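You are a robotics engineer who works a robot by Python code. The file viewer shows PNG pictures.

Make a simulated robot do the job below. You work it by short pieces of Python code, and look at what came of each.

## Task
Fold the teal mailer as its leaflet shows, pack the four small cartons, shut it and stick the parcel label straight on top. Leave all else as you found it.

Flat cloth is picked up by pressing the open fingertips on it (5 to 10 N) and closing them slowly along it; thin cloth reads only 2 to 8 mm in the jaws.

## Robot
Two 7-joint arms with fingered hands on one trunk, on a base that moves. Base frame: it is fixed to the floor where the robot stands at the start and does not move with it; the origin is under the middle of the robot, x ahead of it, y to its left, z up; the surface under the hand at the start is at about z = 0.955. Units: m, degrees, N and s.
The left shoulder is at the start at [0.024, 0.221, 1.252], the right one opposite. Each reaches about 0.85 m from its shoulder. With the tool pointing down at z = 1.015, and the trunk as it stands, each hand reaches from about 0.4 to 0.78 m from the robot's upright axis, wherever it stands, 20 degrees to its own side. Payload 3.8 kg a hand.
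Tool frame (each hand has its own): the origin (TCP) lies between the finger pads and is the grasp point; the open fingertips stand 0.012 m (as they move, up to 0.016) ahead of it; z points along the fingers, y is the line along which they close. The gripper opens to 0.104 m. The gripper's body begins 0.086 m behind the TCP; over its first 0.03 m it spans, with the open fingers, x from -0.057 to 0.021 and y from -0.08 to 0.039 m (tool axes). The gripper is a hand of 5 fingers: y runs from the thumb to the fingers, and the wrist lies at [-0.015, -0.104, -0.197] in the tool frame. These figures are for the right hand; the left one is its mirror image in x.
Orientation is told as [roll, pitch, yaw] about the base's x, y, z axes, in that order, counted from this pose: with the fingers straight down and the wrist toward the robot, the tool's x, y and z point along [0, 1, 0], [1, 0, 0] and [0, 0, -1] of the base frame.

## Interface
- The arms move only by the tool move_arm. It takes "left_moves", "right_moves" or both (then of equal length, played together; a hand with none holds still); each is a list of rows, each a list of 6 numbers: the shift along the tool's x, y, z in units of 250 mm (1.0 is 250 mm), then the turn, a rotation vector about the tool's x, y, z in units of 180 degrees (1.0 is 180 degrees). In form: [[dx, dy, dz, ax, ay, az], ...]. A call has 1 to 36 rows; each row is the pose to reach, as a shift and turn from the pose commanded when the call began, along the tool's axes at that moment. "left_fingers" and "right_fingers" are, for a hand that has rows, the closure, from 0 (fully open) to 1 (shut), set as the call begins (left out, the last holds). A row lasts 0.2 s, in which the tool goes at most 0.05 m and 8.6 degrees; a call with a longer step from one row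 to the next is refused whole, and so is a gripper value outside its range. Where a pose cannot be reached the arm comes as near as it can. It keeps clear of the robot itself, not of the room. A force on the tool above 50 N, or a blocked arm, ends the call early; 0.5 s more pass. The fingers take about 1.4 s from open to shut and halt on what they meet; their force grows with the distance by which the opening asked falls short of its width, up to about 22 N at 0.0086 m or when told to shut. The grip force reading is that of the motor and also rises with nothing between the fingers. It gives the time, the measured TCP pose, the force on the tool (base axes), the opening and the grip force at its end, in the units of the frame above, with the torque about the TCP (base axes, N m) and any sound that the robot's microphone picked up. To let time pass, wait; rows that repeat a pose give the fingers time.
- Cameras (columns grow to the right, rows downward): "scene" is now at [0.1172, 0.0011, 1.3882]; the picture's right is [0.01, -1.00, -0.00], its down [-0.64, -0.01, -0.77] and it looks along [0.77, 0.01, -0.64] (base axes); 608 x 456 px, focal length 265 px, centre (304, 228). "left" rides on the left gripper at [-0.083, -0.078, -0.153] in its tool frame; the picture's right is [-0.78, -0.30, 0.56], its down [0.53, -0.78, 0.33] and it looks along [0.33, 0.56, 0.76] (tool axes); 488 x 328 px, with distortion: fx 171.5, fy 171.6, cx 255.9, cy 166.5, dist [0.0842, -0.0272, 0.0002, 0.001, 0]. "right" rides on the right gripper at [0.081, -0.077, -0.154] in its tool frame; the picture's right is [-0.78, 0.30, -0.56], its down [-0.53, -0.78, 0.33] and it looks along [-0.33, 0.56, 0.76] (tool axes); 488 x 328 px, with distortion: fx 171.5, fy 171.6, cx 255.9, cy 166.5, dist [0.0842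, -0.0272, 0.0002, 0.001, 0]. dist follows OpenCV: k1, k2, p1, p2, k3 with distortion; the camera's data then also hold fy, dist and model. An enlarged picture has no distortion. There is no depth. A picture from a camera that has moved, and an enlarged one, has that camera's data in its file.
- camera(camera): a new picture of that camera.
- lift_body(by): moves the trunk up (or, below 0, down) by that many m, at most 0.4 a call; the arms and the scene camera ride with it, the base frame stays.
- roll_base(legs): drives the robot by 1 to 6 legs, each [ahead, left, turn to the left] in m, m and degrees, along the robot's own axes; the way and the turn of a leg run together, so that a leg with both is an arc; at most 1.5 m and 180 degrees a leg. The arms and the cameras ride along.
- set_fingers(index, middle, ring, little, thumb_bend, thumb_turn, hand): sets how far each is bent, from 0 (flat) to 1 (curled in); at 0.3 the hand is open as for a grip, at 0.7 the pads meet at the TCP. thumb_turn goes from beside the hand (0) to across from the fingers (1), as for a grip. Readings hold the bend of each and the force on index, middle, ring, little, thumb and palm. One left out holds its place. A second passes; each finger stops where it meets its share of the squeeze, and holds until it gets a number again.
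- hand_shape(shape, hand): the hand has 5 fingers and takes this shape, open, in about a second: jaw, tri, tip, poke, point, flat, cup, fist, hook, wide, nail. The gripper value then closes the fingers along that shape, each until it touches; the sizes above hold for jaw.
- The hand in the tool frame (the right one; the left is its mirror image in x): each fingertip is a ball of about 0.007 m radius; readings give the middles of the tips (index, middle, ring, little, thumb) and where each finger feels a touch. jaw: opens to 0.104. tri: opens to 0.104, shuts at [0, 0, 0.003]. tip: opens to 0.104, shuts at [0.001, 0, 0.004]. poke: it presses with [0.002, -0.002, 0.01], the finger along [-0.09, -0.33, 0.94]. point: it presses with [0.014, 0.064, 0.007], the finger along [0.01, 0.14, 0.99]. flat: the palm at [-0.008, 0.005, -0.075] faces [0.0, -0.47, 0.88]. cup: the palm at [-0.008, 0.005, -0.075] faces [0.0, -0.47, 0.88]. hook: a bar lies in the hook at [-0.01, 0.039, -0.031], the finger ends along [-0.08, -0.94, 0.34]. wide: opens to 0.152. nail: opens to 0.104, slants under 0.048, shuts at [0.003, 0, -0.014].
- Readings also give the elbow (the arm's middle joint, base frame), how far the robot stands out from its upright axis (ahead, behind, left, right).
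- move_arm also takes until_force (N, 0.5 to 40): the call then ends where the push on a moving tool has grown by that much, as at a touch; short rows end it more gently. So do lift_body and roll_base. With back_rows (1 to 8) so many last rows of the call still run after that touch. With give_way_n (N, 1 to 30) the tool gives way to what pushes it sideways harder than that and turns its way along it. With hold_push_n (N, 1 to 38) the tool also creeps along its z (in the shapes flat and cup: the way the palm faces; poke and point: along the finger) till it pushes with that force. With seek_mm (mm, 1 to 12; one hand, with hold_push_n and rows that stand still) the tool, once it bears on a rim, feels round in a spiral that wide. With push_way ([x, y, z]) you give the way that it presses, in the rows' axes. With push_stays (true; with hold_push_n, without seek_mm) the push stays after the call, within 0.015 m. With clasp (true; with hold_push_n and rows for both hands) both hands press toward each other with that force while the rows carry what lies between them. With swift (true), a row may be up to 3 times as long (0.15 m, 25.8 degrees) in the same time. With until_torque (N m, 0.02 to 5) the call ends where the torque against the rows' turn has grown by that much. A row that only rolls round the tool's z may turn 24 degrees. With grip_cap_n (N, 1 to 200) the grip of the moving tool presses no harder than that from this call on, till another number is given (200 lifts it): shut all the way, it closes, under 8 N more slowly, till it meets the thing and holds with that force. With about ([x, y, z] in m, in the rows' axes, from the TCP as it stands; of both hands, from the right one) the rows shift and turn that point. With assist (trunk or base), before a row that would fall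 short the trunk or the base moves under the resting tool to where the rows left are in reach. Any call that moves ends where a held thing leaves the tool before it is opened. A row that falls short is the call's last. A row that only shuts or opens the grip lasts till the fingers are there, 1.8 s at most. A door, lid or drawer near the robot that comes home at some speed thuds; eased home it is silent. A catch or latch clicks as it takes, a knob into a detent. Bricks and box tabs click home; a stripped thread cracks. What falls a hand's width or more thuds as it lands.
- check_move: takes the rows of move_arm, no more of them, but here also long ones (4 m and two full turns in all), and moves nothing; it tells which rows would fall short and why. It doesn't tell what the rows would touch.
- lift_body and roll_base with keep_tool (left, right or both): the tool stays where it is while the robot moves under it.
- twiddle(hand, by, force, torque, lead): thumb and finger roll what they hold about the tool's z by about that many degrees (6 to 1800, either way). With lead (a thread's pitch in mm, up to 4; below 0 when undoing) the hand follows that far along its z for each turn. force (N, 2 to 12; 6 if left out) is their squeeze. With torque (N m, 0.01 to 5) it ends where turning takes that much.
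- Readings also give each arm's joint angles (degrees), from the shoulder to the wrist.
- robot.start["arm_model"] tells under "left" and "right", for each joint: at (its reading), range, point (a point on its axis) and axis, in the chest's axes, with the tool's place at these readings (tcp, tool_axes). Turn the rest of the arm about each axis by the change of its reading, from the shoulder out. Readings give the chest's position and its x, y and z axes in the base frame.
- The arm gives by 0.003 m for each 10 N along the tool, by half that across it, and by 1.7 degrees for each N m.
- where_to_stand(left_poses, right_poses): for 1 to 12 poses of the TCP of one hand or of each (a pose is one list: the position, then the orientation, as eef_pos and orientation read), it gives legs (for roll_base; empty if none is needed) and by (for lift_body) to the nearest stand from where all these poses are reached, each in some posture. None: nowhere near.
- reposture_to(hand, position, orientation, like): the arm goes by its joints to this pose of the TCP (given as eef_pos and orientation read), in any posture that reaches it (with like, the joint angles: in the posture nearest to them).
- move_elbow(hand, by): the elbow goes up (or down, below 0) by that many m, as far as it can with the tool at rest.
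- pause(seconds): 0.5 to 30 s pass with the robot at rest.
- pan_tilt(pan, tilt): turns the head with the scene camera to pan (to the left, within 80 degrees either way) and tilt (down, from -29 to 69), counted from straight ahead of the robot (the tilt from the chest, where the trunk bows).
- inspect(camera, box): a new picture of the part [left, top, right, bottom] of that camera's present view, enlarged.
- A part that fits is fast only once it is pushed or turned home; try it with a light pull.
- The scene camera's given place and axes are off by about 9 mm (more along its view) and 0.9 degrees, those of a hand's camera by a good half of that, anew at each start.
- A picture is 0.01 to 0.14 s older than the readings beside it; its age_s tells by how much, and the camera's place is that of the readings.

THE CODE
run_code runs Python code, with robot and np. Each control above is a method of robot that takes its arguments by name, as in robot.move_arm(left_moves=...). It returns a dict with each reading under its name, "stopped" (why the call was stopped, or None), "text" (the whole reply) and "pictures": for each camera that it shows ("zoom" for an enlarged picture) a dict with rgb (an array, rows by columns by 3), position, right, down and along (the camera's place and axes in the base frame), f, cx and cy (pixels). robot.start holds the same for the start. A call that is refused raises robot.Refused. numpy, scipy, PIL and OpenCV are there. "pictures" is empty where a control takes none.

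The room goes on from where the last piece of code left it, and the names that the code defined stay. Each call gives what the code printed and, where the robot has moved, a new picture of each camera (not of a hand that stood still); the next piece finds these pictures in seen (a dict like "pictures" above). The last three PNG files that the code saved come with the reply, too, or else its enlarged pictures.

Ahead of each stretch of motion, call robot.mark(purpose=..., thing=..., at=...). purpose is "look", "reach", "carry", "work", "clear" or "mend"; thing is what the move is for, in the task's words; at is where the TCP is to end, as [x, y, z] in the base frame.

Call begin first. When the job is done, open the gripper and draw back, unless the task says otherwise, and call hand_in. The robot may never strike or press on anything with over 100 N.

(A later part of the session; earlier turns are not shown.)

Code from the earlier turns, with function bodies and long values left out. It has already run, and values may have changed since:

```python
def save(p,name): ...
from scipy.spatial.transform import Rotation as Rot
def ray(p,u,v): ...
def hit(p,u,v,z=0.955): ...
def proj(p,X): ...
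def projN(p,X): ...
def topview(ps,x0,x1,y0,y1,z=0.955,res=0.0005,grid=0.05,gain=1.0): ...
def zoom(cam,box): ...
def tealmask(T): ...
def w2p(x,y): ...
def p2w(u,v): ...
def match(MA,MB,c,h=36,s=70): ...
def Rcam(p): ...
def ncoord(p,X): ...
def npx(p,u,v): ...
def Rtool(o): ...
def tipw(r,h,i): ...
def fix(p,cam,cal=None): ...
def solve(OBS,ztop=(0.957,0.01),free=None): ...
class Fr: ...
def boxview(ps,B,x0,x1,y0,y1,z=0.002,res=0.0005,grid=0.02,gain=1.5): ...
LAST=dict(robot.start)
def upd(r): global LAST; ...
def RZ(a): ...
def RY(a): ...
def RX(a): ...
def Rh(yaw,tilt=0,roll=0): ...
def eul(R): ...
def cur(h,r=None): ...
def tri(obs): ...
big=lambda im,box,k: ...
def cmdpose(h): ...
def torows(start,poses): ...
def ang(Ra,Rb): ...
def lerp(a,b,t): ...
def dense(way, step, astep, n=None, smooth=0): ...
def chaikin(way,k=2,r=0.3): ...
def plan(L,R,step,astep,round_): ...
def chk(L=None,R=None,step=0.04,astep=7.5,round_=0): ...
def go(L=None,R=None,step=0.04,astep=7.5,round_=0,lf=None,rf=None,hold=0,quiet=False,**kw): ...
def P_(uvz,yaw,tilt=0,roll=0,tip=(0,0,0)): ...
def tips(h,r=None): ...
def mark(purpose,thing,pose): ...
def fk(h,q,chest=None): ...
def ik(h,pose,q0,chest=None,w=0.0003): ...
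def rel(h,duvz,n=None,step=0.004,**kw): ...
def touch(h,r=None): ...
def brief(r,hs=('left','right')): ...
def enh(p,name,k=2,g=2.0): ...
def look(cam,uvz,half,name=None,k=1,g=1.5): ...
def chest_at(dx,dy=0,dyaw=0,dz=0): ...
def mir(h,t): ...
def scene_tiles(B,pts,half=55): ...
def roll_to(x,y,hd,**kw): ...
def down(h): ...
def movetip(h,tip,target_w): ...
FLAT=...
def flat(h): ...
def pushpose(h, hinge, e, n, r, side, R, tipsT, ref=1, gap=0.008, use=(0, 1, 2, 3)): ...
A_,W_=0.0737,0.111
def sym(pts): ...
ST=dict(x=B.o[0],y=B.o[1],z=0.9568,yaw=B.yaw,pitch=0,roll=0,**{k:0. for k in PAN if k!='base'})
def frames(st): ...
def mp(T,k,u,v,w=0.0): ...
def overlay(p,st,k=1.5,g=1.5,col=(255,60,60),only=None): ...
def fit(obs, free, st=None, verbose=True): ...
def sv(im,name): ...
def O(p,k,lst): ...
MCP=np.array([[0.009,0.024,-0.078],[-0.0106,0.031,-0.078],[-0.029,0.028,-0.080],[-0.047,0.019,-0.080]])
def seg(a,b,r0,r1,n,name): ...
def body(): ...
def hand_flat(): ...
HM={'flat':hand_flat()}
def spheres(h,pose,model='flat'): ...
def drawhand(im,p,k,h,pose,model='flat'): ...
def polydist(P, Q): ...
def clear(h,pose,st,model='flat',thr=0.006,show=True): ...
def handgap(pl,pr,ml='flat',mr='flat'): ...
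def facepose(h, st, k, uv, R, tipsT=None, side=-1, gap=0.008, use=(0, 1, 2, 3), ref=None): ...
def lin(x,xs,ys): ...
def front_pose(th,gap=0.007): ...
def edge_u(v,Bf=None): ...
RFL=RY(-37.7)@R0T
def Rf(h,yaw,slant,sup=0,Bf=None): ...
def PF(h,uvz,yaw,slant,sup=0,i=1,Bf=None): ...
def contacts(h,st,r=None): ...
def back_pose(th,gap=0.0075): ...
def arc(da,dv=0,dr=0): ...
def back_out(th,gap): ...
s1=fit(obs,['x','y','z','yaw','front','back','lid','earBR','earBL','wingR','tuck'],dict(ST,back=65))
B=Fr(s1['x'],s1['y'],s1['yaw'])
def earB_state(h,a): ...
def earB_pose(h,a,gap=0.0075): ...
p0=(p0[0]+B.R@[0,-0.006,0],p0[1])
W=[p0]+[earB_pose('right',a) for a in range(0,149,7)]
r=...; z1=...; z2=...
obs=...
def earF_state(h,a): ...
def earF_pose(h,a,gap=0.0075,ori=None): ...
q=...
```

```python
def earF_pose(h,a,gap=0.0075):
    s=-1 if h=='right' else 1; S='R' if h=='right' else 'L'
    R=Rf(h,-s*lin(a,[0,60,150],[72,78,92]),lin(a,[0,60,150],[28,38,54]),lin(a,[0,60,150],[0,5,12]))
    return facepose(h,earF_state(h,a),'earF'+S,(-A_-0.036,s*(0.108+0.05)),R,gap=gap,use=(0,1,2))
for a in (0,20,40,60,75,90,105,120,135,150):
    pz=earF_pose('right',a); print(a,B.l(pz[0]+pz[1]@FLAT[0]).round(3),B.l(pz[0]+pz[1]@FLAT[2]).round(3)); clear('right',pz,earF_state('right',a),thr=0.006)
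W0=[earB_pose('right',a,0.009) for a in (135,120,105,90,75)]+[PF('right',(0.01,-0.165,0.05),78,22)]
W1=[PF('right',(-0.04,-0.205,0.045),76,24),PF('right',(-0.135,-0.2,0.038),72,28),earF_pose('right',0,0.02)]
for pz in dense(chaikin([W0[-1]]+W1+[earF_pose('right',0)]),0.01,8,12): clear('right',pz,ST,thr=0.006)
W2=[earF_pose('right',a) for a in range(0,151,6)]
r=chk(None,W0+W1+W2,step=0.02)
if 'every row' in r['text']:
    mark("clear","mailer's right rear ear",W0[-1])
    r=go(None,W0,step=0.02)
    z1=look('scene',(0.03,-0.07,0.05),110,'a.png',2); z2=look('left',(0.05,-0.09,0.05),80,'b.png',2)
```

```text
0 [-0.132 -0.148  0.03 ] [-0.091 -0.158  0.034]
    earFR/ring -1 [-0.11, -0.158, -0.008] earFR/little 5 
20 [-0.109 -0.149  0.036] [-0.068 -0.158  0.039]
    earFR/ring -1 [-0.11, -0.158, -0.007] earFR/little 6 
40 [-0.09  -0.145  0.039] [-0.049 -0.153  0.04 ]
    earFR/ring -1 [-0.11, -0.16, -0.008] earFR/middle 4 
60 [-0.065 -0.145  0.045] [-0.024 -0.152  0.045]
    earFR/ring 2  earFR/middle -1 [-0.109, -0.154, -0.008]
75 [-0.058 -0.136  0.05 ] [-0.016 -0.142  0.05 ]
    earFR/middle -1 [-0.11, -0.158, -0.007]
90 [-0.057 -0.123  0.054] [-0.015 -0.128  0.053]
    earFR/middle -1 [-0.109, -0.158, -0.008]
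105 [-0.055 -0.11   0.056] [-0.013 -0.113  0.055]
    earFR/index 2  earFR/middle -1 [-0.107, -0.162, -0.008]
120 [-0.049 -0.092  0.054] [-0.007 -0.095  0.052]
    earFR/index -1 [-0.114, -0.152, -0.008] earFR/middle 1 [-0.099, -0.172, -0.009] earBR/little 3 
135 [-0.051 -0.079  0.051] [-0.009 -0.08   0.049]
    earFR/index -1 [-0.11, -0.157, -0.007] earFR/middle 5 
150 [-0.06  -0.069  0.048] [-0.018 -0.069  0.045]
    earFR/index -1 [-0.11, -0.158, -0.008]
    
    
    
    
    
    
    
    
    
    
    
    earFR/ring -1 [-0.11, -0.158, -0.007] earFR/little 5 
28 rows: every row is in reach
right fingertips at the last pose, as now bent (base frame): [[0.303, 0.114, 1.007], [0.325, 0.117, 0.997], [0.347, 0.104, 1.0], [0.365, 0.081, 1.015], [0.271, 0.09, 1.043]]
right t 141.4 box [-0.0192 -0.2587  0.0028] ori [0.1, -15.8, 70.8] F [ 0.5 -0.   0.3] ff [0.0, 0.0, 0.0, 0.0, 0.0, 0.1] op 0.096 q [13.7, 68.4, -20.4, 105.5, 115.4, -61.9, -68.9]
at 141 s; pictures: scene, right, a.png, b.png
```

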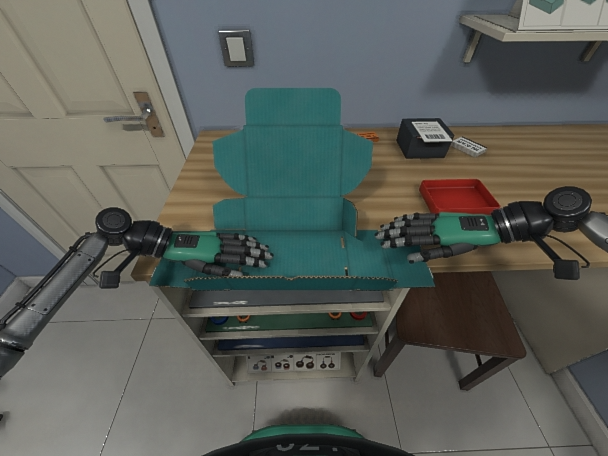

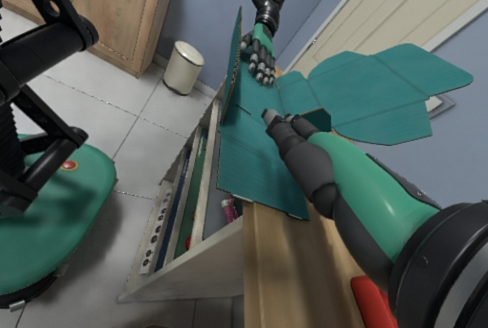

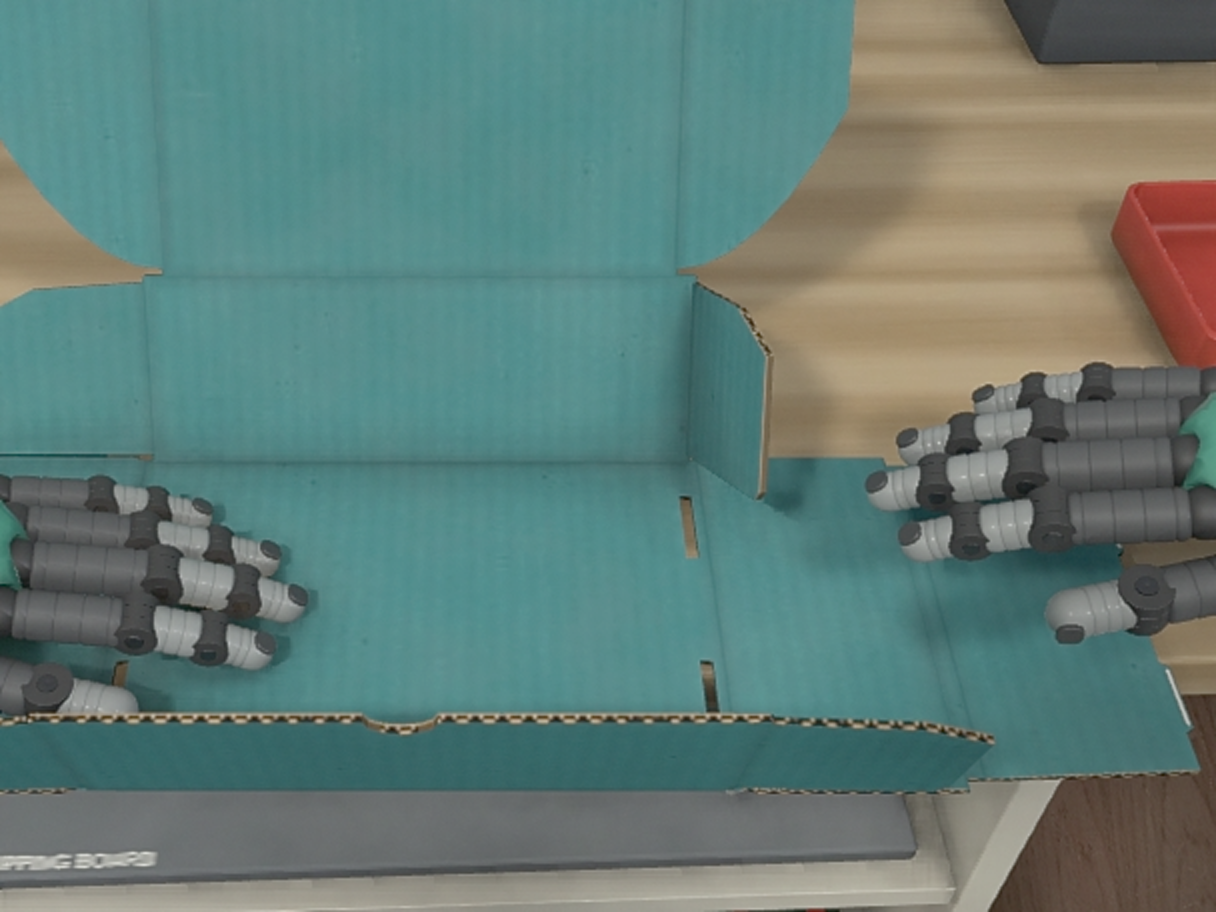

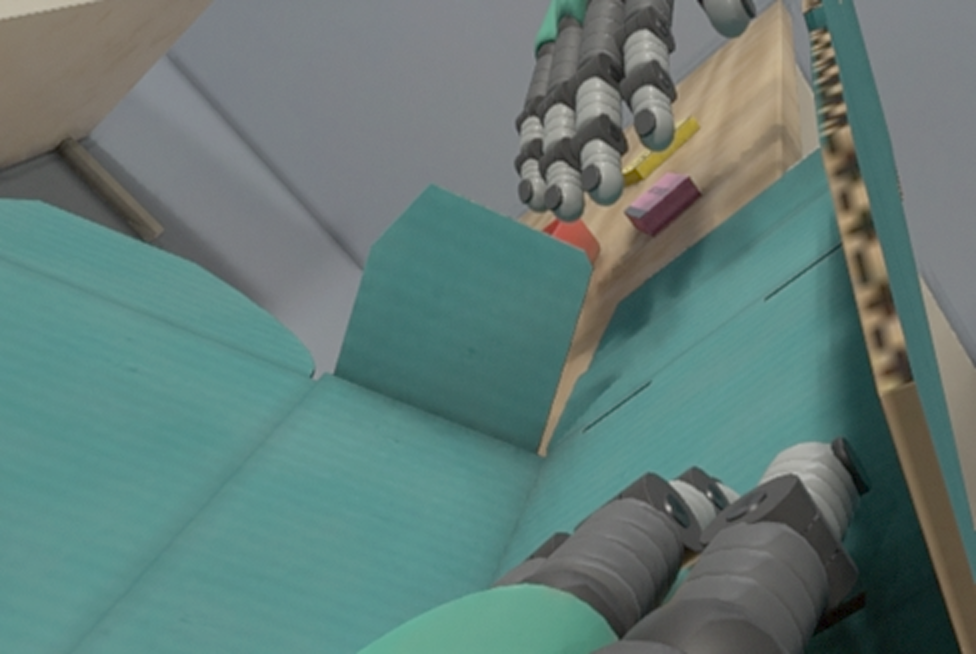

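```python
obs=O(z1,2,[(770,355,('earBR',.131,-.178)),(763,493,('earBR',.081,-.178)),(743,308,('earBR',.1435,-.153)),(695,275,('back',.1485,-.108)),(145,275,('back',.1485,.108)),(994,742,('earFR',-.131,-.178)),(1197,770,('innerR',-.0683,-.266))])+O(z2,2,[(432,184,('earBR',.131,-.178)),(586,251,('earBR',.081,-.178)),(372,247,('earBR',.1435,-.153))])
s2=fit(obs,['back','earBR','front'],dict(ST,earBR=75))
```

```text
{'back': 58.4, 'earBR': 76.2, 'front': 71.3} res mm [0.3 0.9 0.5 0.7 0.4 0.  0.9 0.8 0.1 1. ]
at 141 s; pictures: none, as the robot has not moved
```

```python
ST.update(back=58.5,earBR=76.,front=71.5)
W2=[earF_pose('right',a) for a in range(0,157,6)]
mark("work","mailer's right front ear: fold in",W2[-1])
r=go(None,chaikin([cur('right')]+W1+[W2[0]])[1:],step=0.03,quiet=True)
r=go(None,W2[1:],step=0.012,astep=5,hold=1); print(r.get('right_mean force'),tips('right')[:2])
z1=look('scene',(-0.03,-0.07,0.05),110,'a.png',2); z2=look('left',(-0.05,-0.09,0.05),80,'b.png',2)
```

```text
right t 147.9 box [-0.0653 -0.1621  0.0526] ori [7.2, 16.9, 76.8] F [ 0.6 -0.2  0.8] ff [0.6, 0.0, 0.1, 0.0, 0.0, 0.0] op 0.0 q [45.5, 46.3, -41.3, 117.3, 81.4, -97.0, -23.4]
   touch [[0.0163, 0.1026, -0.0238], None, None, None, None]
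None [[-0.063  -0.0618  0.0492]
 [-0.0403 -0.0579  0.0382]]
at 148 s; pictures: scene, right, a.png, b.png
```

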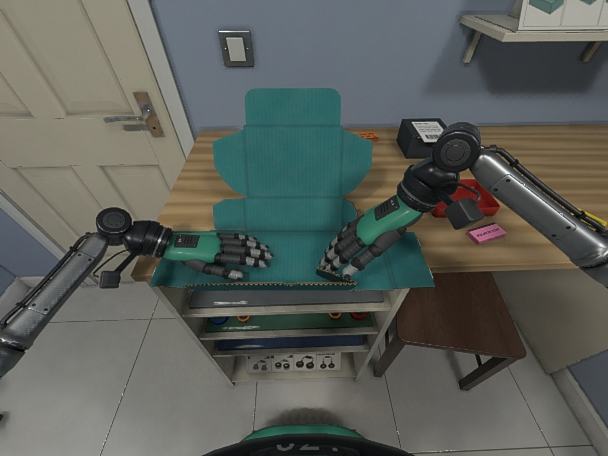

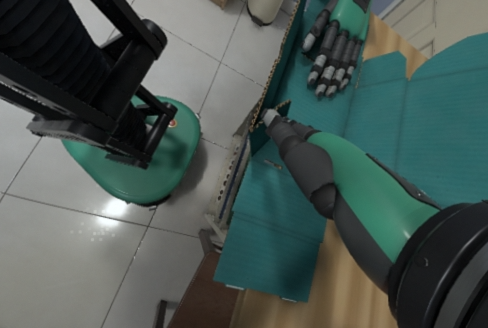

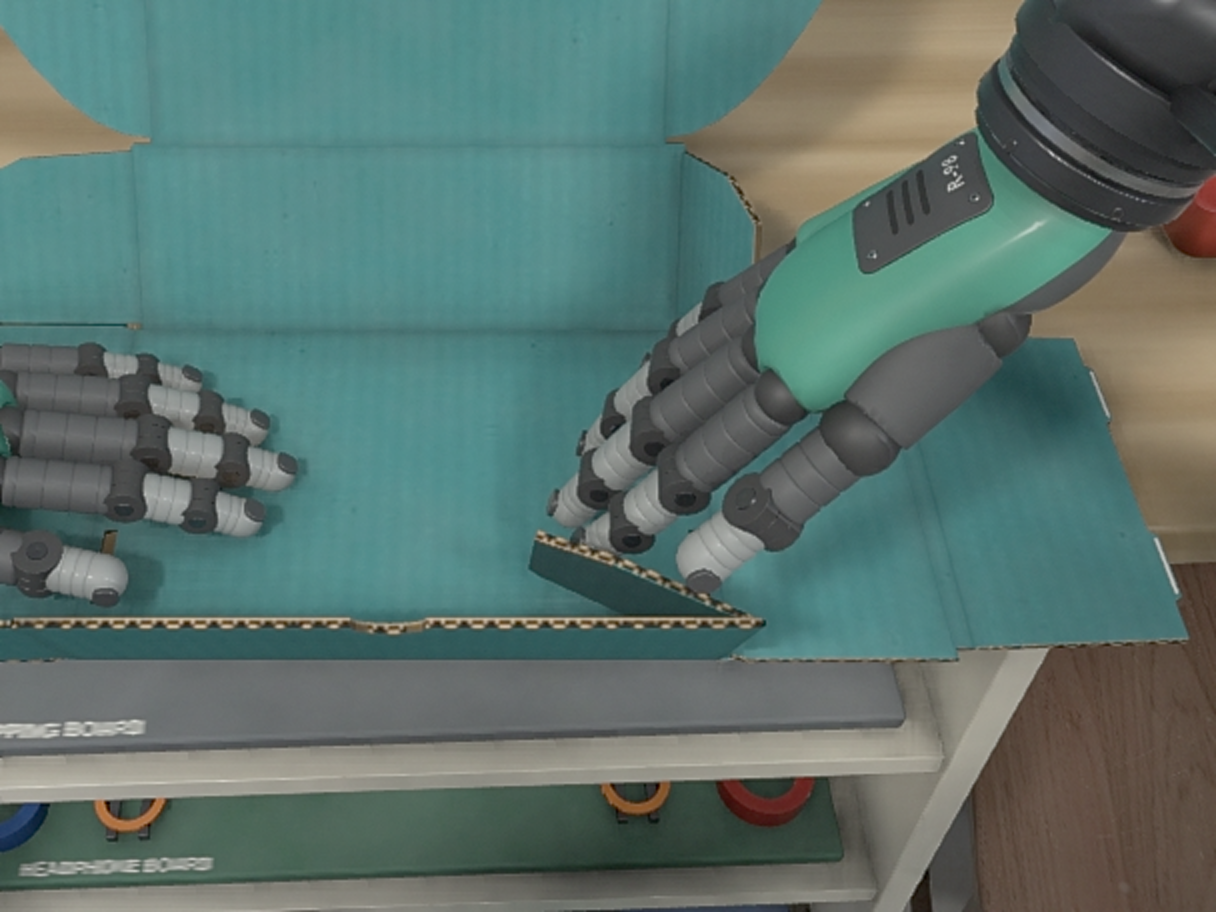

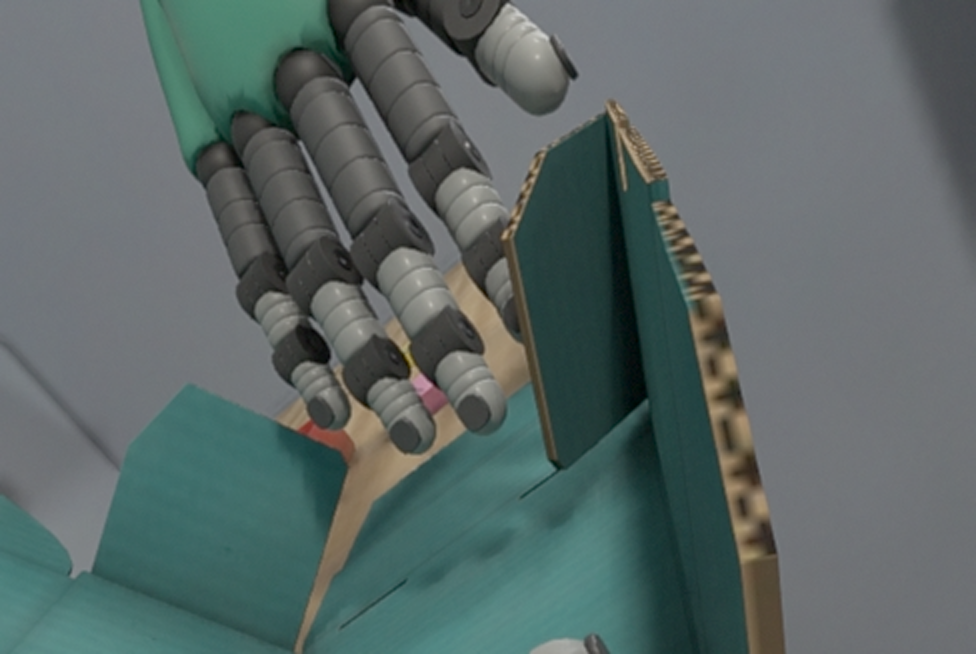

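```python
Rhold=PF('right',(0.018,-0.015,0.010),92,55,3); Rh1=(Rhold[0]+[0,0,0.012],Rhold[1])
W=[earF_pose('right',a,0.009) for a in (144,132,120,110)]+[PF('right',(0.012,-0.085,0.05),92,54,6),Rh1]
ST.update(earFR=78.,front=66.)
for pz in dense(W[3:],0.01,8,8): clear('right',pz,ST,thr=0.006)
print(handgap(cur('left'),Rhold))
r=chk(None,W+[Rhold])
if 'every row' in r['text']:
    mark("reach","mailer's floor",Rhold)
    r=go(None,W,step=0.018,round_=0.25); print(tips('right')[1])
    mark("work","hold the mailer's floor down",Rhold)
    r=upd(robot.move_arm(right_moves=torows(cur('right'),[(Rhold[0]+[0,0,z],Rhold[1]) for z in (0.006,0.0,-0.004,-0.004,-0.004,-0.004,-0.004)]),hold_push_n=13,push_way=down('right'),push_stays=True)); brief(r); print(tips('right'))
    z1=look('scene',(0.0,0.0,0.05),150,'a.png',2)
```

```text
earFR/index -8 [-0.133, -0.173, -0.001] earFR/middle 5  earBR/little 2 
    earFR/index -2 [-0.129, -0.184, 0.005] earFR/thumb 2  earBR/little -5 [0.112, -0.177, 0.003]
    earFR/thumb 2  earBR/little -8 [0.128, -0.174, 0.0]
    earFR/thumb 3  earBR/little -3 [0.139, -0.172, 0.003]
    earBR/little 6 
    
    
    
(0.052, 'middle', 'middle')
5 rows: every row is in reach
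right fingertips at the last pose, as now bent (base frame): [[0.364, 0.151, 0.973], [0.386, 0.156, 0.964], [0.408, 0.148, 0.971], [0.428, 0.127, 0.988], [0.331, 0.124, 1.007]]
right t 150.5 box [ 0.0065 -0.1216  0.0343] ori [1.9, 17.0, 83.3] F [ 0.1 -0.2  0.8] ff [0.0, 0.0, 0.0, 0.5, 0.0, 0.0] op 0.0 q [52.9, 33.7, -47.8, 101.1, 73.8, -96.0, -36.1]
   touch [None, None, None, [-0.0607, 0.0744, -0.0275], None]
[ 0.0178 -0.0149  0.0208]
left t 152.6 box [-0.0264  0.1391 -0.0441] ori [-5.4, -19.2, -89.7] F [-0.3 -0.6 26.1] ff [0.1, 11.3, 14.6, 0.0, 0.1, 0.0] op 0.0959 q [14.6, 41.2, -16.3, 98.3, 96.6, -78.2, -66.8]
   touch [None, [0.011, 0.1048, -0.0159], [0.0339, 0.0956, -0.0206], None, None]
right t 152.6 box [ 0.0073 -0.1209  0.0152] ori [1.2, 14.9, 83.3] F [-0.6 -4.8 13.6] ff [0.1, 12.8, 0.0, 1.4, 0.0, 0.1] op 0.0 q [50.2, 34.6, -47.6, 100.9, 73.2, -92.2, -38.5]
   touch [None, [-0.0103, 0.1076, -0.0173], None, [-0.0575, 0.0744, -0.035], None]
[[-0.0049 -0.0213  0.0138]
 [ 0.0171 -0.0124  0.0086]
 [ 0.0405 -0.0202  0.0129]
 [ 0.0618 -0.0379  0.0299]
 [-0.033  -0.0543  0.0467]]
at 153 s; pictures: scene, right, a.png
```

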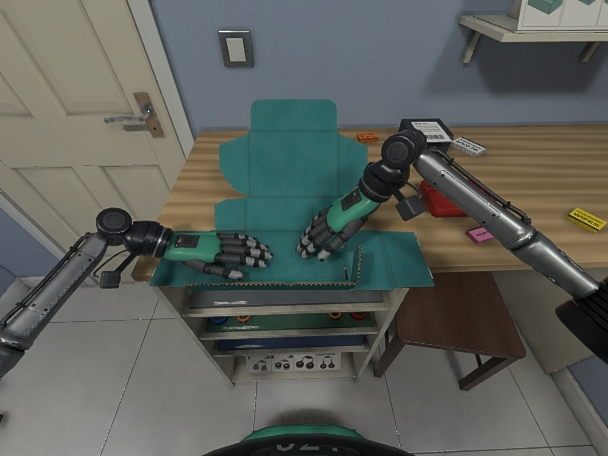

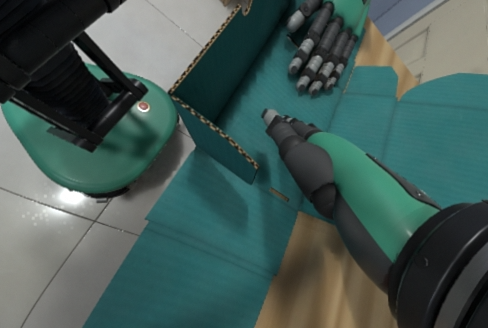

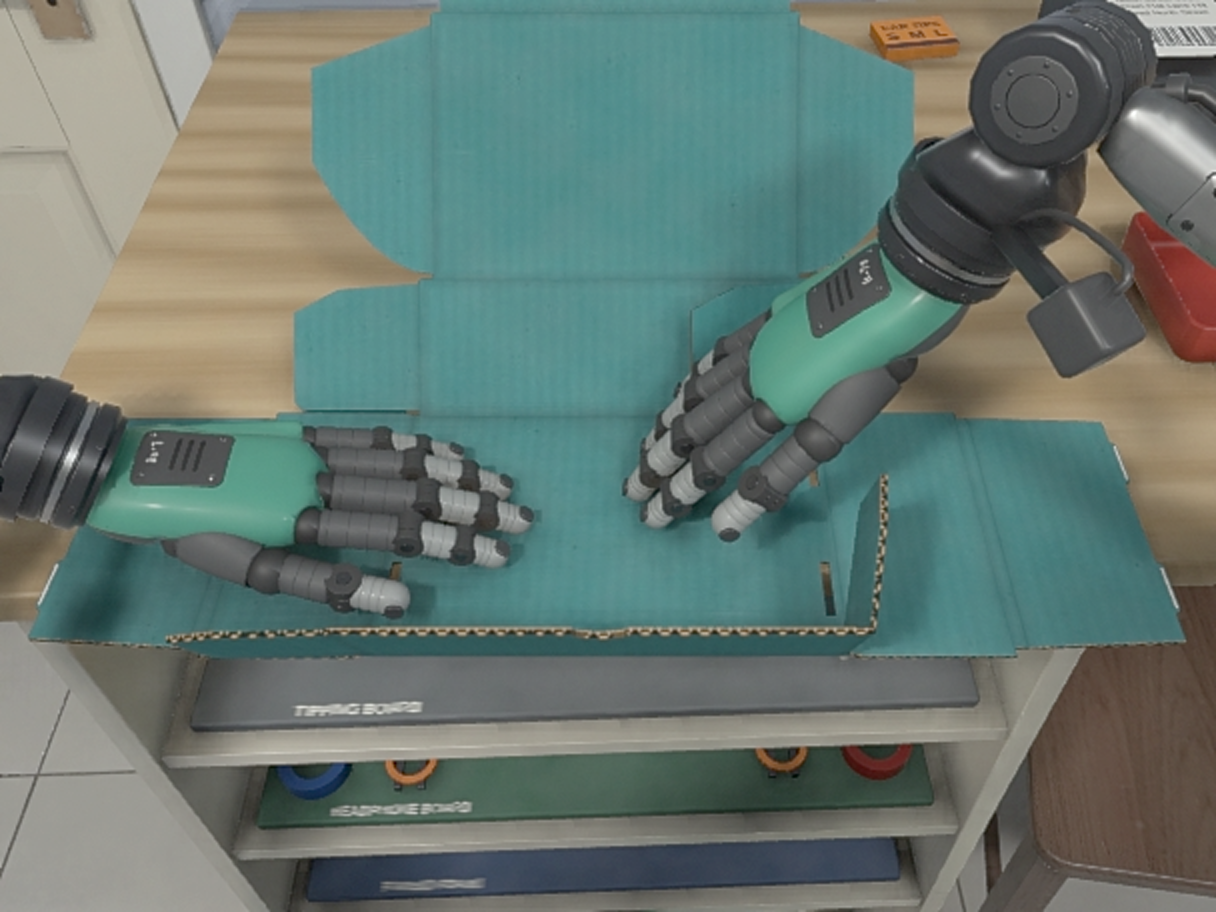

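```python
p,R=cur('right'); tipw_=p+R@FLAT[1]
R2=Rot.from_rotvec(B.R@np.array([-1.,0,0])*np.radians(15)).as_matrix()@R; print(B.R.T@R2@[0,0.79,0.61])
Rn=(tipw_-R2@FLAT[1]+B.R@[-0.004,0.004,0],R2)
r=chk(None,[Rn]); print(ik('right',Rn,LAST['right_joint angles']))
if 'every row' in r['text']:
    mark("mend","mailer's right rear ear: free it",Rn)
    ps=[lerp((p,R),Rn,t) for t in (0.25,0.5,0.75,1,1,1)]
    r=upd(robot.move_arm(right_moves=torows((p,R),ps),hold_push_n=13,push_way=down('right'),push_stays=True)); brief(r); print(tips('right'))
    z1=look('scene',(0.0,0.0,0.05),150,'a.png',2); z2=look('left',(0.0,-0.09,0.05),100,'b.png',2)
```

```text
[-0.0166  0.3807 -0.9225]
2 rows: every row is in reach
right fingertips at the last pose, as now bent (base frame): [[0.36, 0.157, 0.963], [0.383, 0.162, 0.954], [0.405, 0.152, 0.961], [0.426, 0.138, 0.983], [0.33, 0.139, 1.005]]
(array([  62.0627,   28.5948,  -58.3871,   98.5298,   69.6352, -102.502 ,  -29.4589]), np.float64(2.379364369672585e-06), np.float64(0.0005806365415482495))
left t 154.3 box [-0.0268  0.1391 -0.0436] ori [-5.4, -19.4, -89.5] F [-0.1  1.6 25.2] ff [0.0, 12.0, 14.2, 0.0, 0.0, 0.0] op 0.0959 q [14.4, 41.2, -16.2, 98.3, 96.6, -78.0, -66.7]
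   touch [None, [0.0108, 0.1041, -0.0155], [0.0335, 0.0963, -0.0202], None, None]
right t 154.3 box [ 0.0047 -0.11    0.0404] ori [0.4, 27.8, 82.3] F [-1.4 -8.8 26. ] ff [0.1, 25.6, 0.0, 0.0, 0.0, 0.0] op 0.0 q [58.4, 27.9, -54.1, 99.3, 66.9, -103.0, -30.4]
   touch [None, [-0.0112, 0.1109, -0.0163], None, None, None]
[[-0.0065 -0.0136  0.0166]
 [ 0.0167 -0.0092  0.0067]
 [ 0.0393 -0.0128  0.0161]
 [ 0.0595 -0.0322  0.0352]
 [-0.035  -0.0377  0.0557]]
at 154 s; pictures: scene, right, a.png, b.png
```

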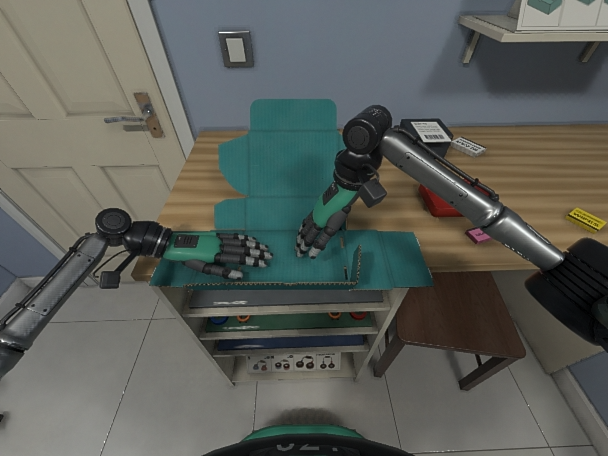

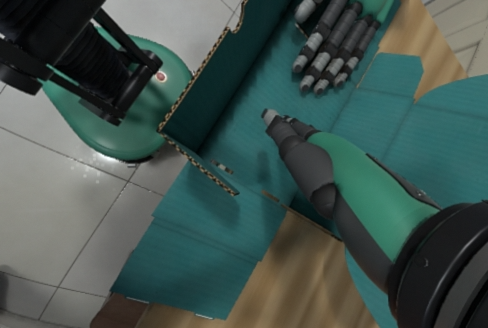

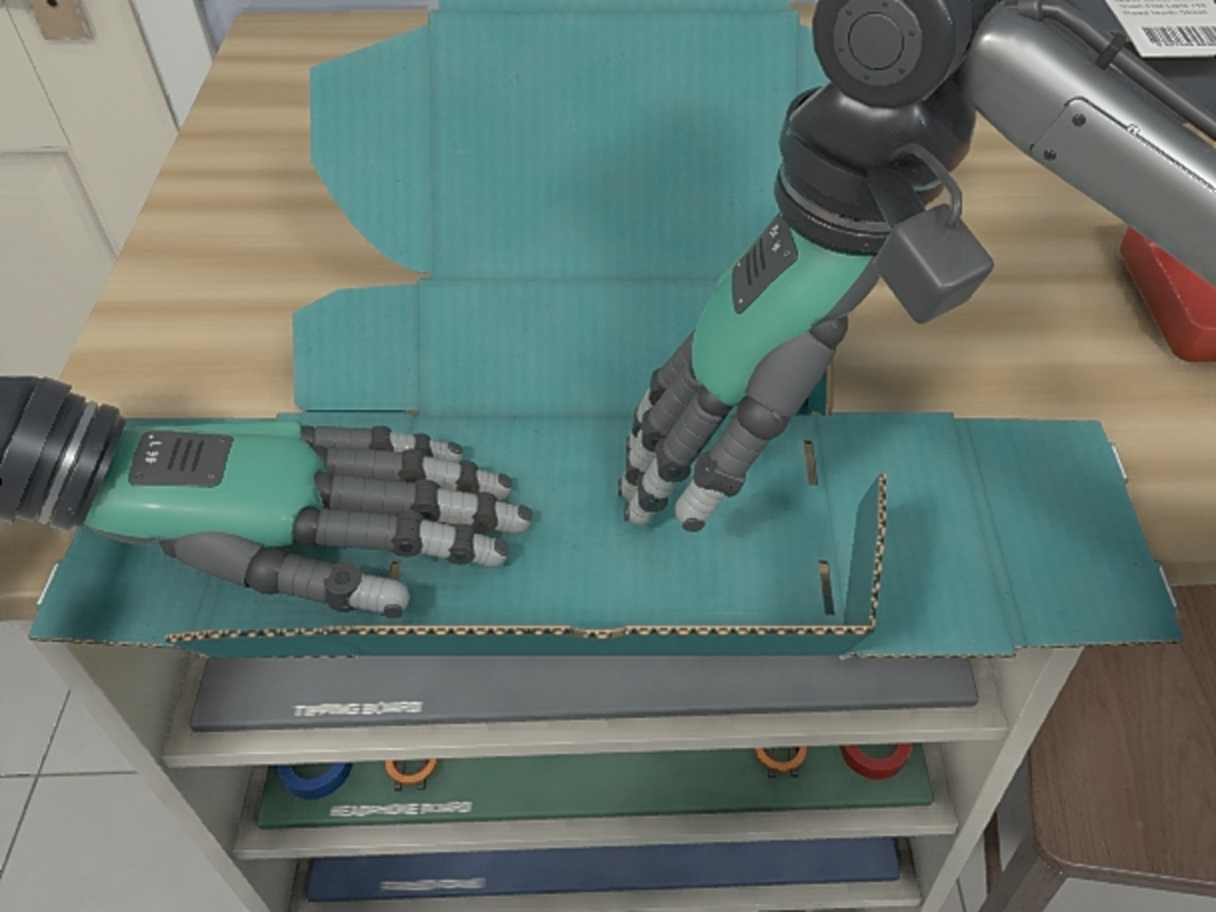

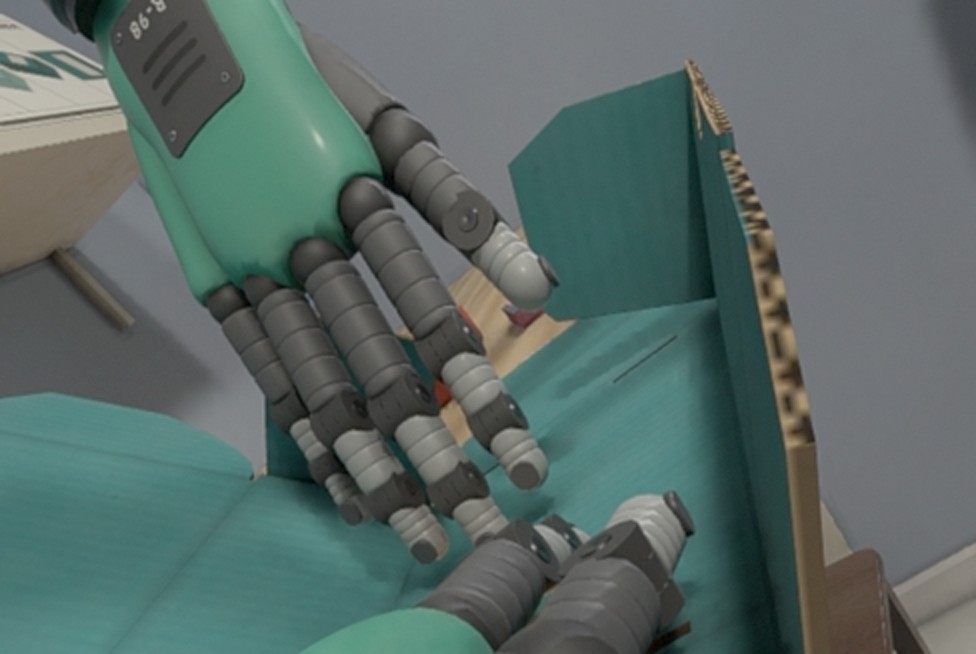

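```python
print(FLAT,MCP,RFL,HM.keys())
ps=fix(robot.camera(camera='scene')['pictures']['scene'],'scene')
pl=fix(robot.camera(camera='left')['pictures']['left'],'left')
pr=fix(robot.camera(camera='right')['pictures']['right'],'right')
sv(overlay(ps,ST,2),'a.png'); sv(overlay(pl,ST,2),'b.png'); sv(overlay(pr,ST,2),'c.png')
```

```text
[[ 0.0107  0.093  -0.0209]
 [-0.0106  0.106  -0.0187]
 [-0.0312  0.097  -0.0243]
 [-0.0539  0.0738 -0.0348]
 [ 0.0399  0.0575 -0.0469]] [[ 0.009   0.024  -0.078 ]
 [-0.0106  0.031  -0.078 ]
 [-0.029   0.028  -0.08  ]
 [-0.047   0.019  -0.08  ]] [[ 0.      0.7912  0.6115]
 [ 1.      0.      0.    ]
 [ 0.      0.6115 -0.7912]] dict_keys(['flat'])
at 154 s; pictures: a.png, b.png, c.png
```

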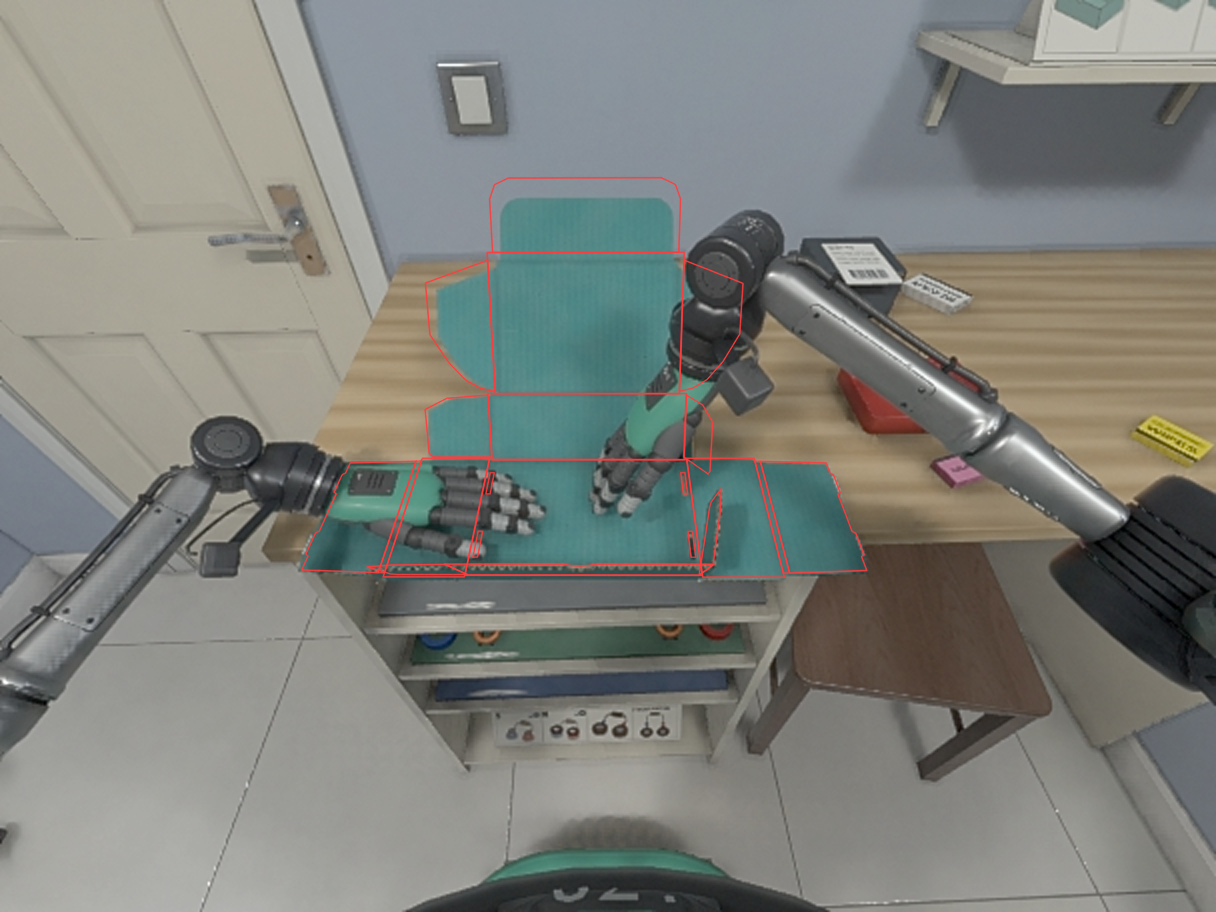

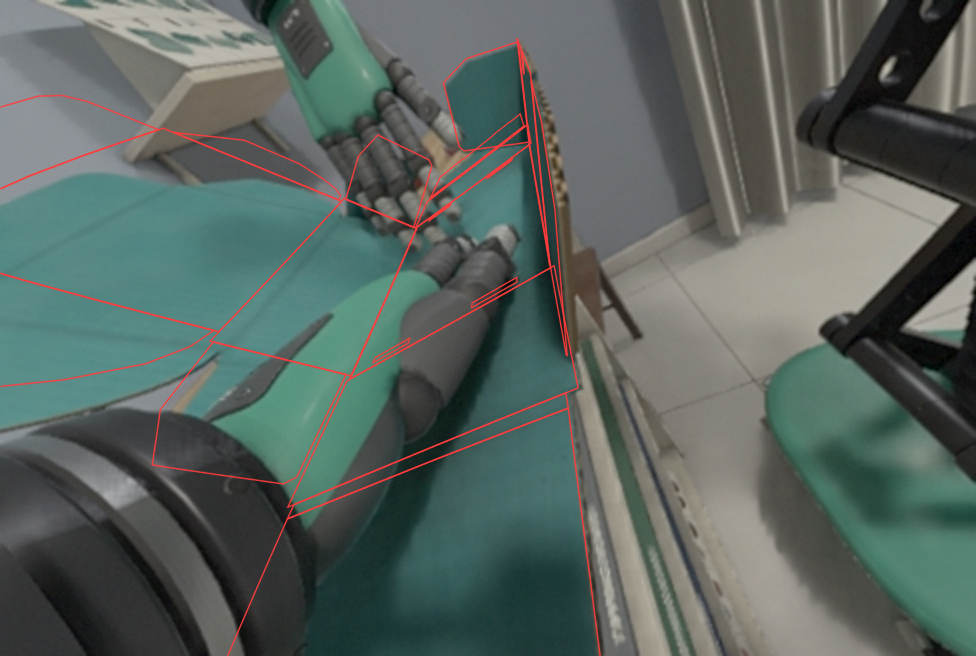

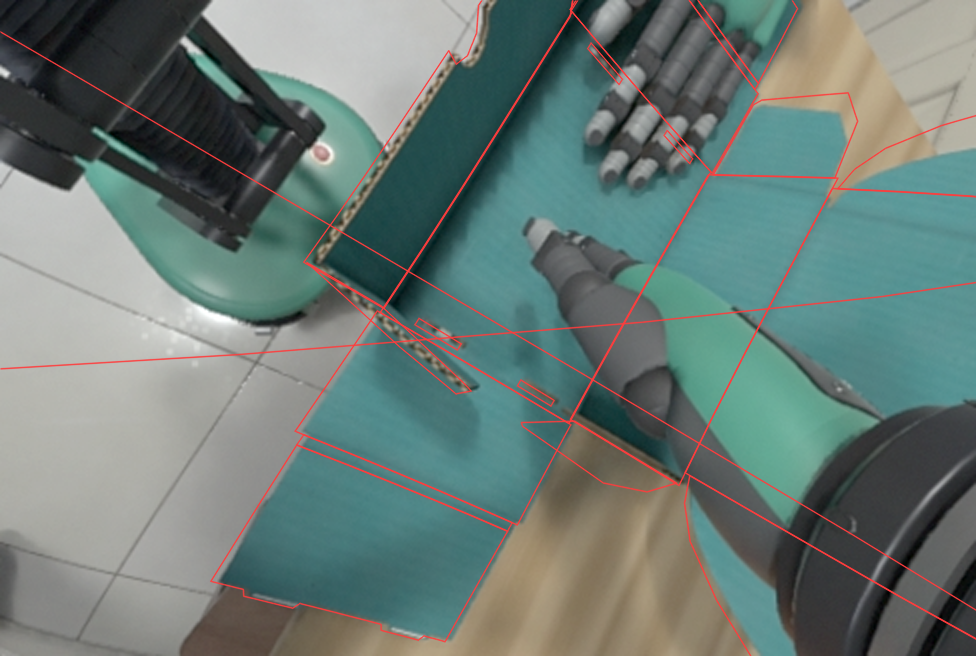

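```python
z1=look('right',(0.07,-0.11,0.03),70,'a.png',1.6,1.8)
z2=look('scene',(0.06,-0.11,0.03),70,'b.png',1.6,1.8)
z3=look('left',(0.07,-0.11,0.03),70,'c.png',1.6,1.8)
brief(LAST)
print(z1['rgb'].shape,z2['rgb'].shape)
```

```text
left t 154.3 box [-0.0268  0.1391 -0.0436] ori [-5.4, -19.4, -89.5] F [-0.1  1.6 25.2] ff [0.0, 12.0, 14.2, 0.0, 0.0, 0.0] op 0.0959 q [14.4, 41.2, -16.2, 98.3, 96.6, -78.0, -66.7]
   touch [None, [0.0108, 0.1041, -0.0155], [0.0335, 0.0963, -0.0202], None, None]
right t 154.3 box [ 0.0047 -0.11    0.0404] ori [0.4, 27.8, 82.3] F [-1.4 -8.8 26. ] ff [0.1, 25.6, 0.0, 0.0, 0.0, 0.0] op 0.0 q [58.4, 27.9, -54.1, 99.3, 66.9, -103.0, -30.4]
   touch [None, [-0.0112, 0.1109, -0.0163], None, None, None]
(327, 488, 3) (456, 608, 3)
at 154 s; pictures: a.png, b.png, c.png
```

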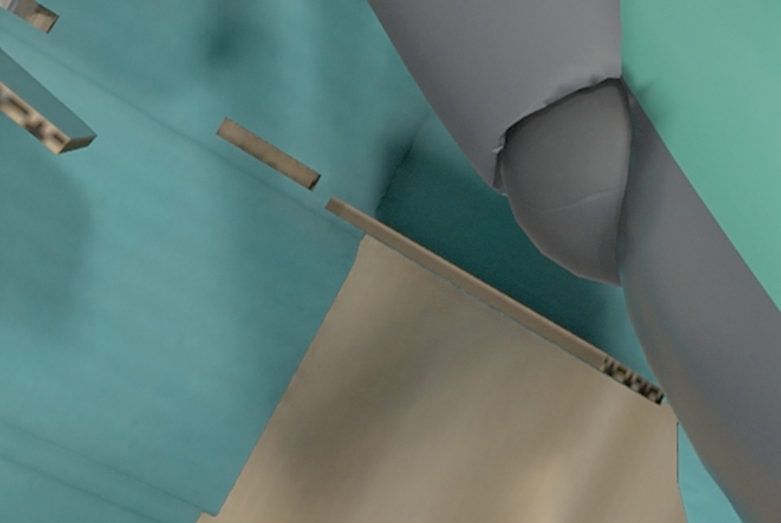

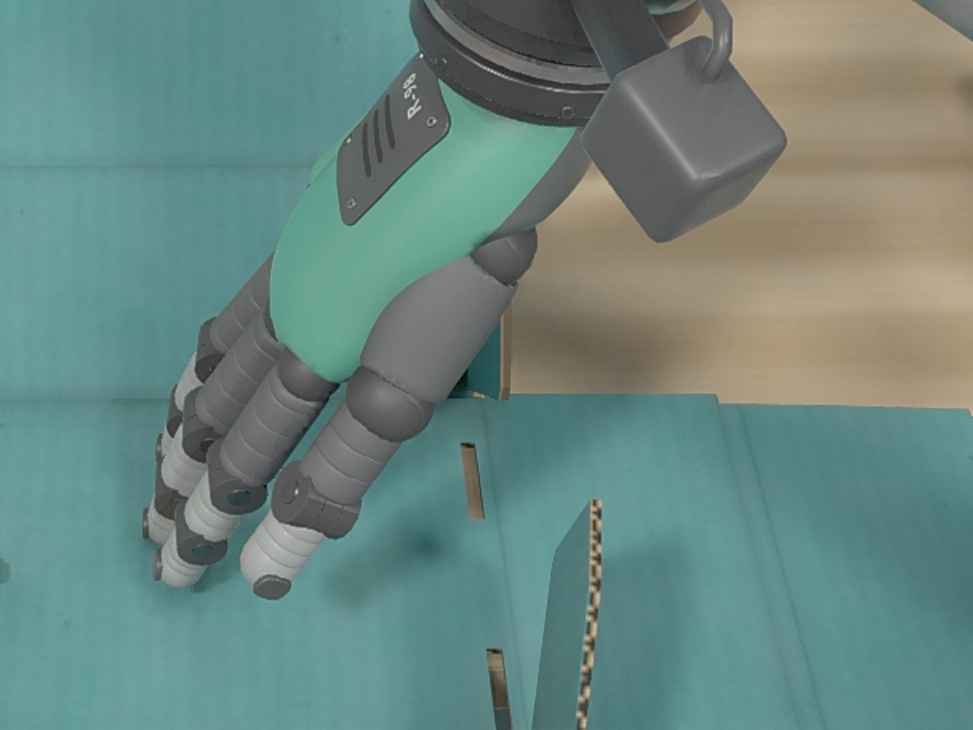

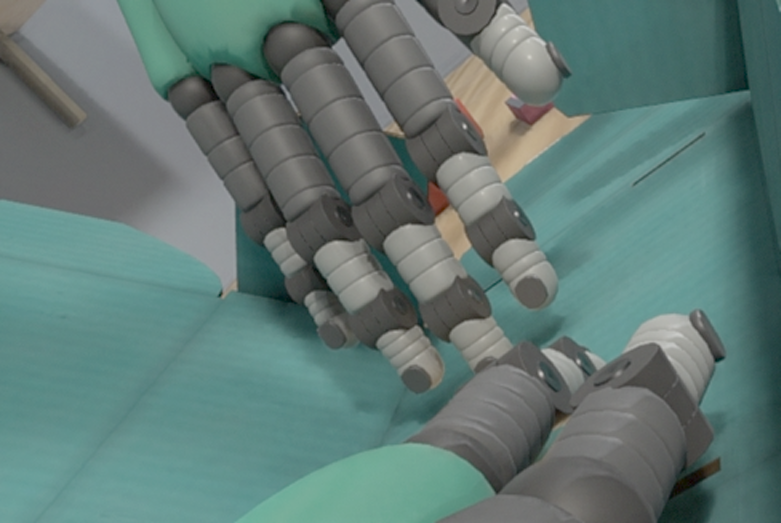

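```python
import inspect as _i
ST.update(earBR=90.,back=50.)
ST=fit(O(ps,2,[(590,198,('tuck',0.361,0.03),('tuck',0.361,-0.03)),(540,198,('tuck',0.361,0.03),('tuck',0.361,-0.03))])+O(pr,2,[(838,190,('back',0.1485,0.108)),(845,113,('earBL',0.131,0.178))]),['back'],ST)
ST=fit(O(pr,2,[(312,263,('front',-0.149,-0.108)),(476,387,('earFR',-0.081,-0.178))]),['front','earFR'],ST)
def earB_state(h,a):
    S='R' if h=='right' else 'L'
    return dict(ST,back=lin(a,[-30,-15,0,25,60,90,120,150],[51,60,70,84,82,72,64,59]),**{'earB'+S:max(a,0)})
for a in [-30,-15,0,25,60,90,120,150,155]:
    p=earB_pose('left',a); print(a,B.l(p[0]+p[1]@flat('left')[0]).round(3),B.l(p[0]+p[1]@flat('left')[1]).round(3),handgap(p,cur('right'))); clear('left',p,earB_state('left',a),thr=0.008)
    clear('right',cur('right'),earB_state('left',a),thr=0.008)
```

```text
{'back': 46.5} res mm [0.7 0.6 4.9 3.5]
{'front': 68.3, 'earFR': 80.9} res mm [1.2 0.2]
-30 [0.102 0.16  0.025] [0.126 0.152 0.026] (0.171, 'index', 'ring')
    earBL/index -6 [0.113, 0.175, -0.002] earBL/middle 6 
    base/index 6  base/ring 6  base/middle -3 [0.017, -0.008, 0.006] table/middle -1 []
-15 [0.098 0.16  0.029] [0.122 0.152 0.03 ] (0.17, 'index', 'ring')
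    earBL/index -6 [0.113, 0.175, -0.003]
    base/index 6  base/ring 6  base/middle -3 [0.017, -0.008, 0.006] table/middle -1 []
0 [0.093 0.16  0.033] [0.117 0.152 0.034] (0.168, 'index', 'ring')
    earBL/index -5 [0.114, 0.175, -0.003]
    base/index 6  base/ring 6  base/middle -3 [0.017, -0.008, 0.006] table/middle -1 []
25 [0.063 0.158 0.039] [0.086 0.148 0.04 ] (0.156, 'middle', 'ring')
    earBL/index -1 [0.11, 0.159, -0.007]
    base/index 6  base/ring 6  base/middle -3 [0.017, -0.008, 0.006] table/middle -1 []
60 [0.035 0.142 0.043] [0.058 0.132 0.044] (0.135, 'middle', 'ring')
    earBL/index -1 [0.109, 0.163, -0.008] earBL/middle 2 
    base/index 6  base/ring 6  base/middle -3 [0.017, -0.008, 0.006] table/middle -1 []
90 [0.014 0.125 0.05 ] [0.038 0.116 0.052] (0.118, 'middle', 'middle')
    earBL/middle -1 [0.11, 0.158, -0.008]
    base/index 6  base/ring 6  base/middle -3 [0.017, -0.008, 0.006] table/middle -1 []
120 [0.023 0.094 0.054] [0.047 0.09  0.055] (0.096, 'middle', 'ring')
    earBL/ring 8  earBL/middle -1 [0.11, 0.158, -0.008]
    base/index 6  base/ring 6  base/middle -3 [0.017, -0.008, 0.006] table/middle -1 []
150 [0.04  0.067 0.05 ] [0.065 0.068 0.049] (0.073, 'index', 'ring')
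    earBL/ring 2  earBL/middle -1 [0.11, 0.158, -0.007]
    base/index 6  base/ring 6  base/middle -3 [0.017, -0.008, 0.006] table/middle -1 []
155 [0.043 0.065 0.048] [0.068 0.066 0.047] (0.07, 'index', 'ring')
    earBL/ring 1 [0.12, 0.137, -0.009] earBL/middle -1 [0.11, 0.158, -0.007]
    base/index 6  base/ring 6  base/middle -3 [0.017, -0.008, 0.006] table/middle -1 []
at 154 s; pictures: none, as the robot has not moved
```

```python
ST['back']=47.
h='left'
W=[PF(h,(-0.004,0.055,0.045),-88,20),PF(h,(0.0,0.14,0.052),-86,19),PF(h,(0.05,0.205,0.05),-84,18,3),PF(h,(0.150,0.203,0.04),-82,18,5),PF(h,(0.153,0.153,0.034),-82,18,5)]
P,n=plan(W,None,0.015,7.5,0.02)
for i,p in enumerate(P[h]):
    o=clear(h,p,ST,thr=0.007,show=False)
    if o: print(i,B.l(p[0]+p[1]@flat(h)[1]).round(3),{k:v[0] for k,v in o.items()})
F=[earB_pose(h,a) for a in [0,25,45,60,75,90,105,120,135,150]]
chk(W+F)
```

```text
0 [-0.003  0.049  0.014] {('base', 'index'): 4, ('base', 'ring'): 6, ('base', 'little'): 7, ('base', 'middle'): 4, ('table', 'index'): 5}
23 [0.153 0.153 0.034] {('earBL', 'index'): 7}
16 rows: every row is in reach
left fingertips at the last pose, as now bent (base frame): [[0.421, 0.228, 0.989], [0.446, 0.23, 0.983], [0.462, 0.248, 0.988], [0.471, 0.276, 1.0], [0.378, 0.251, 1.01]]
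at 154 s; pictures: scene
```

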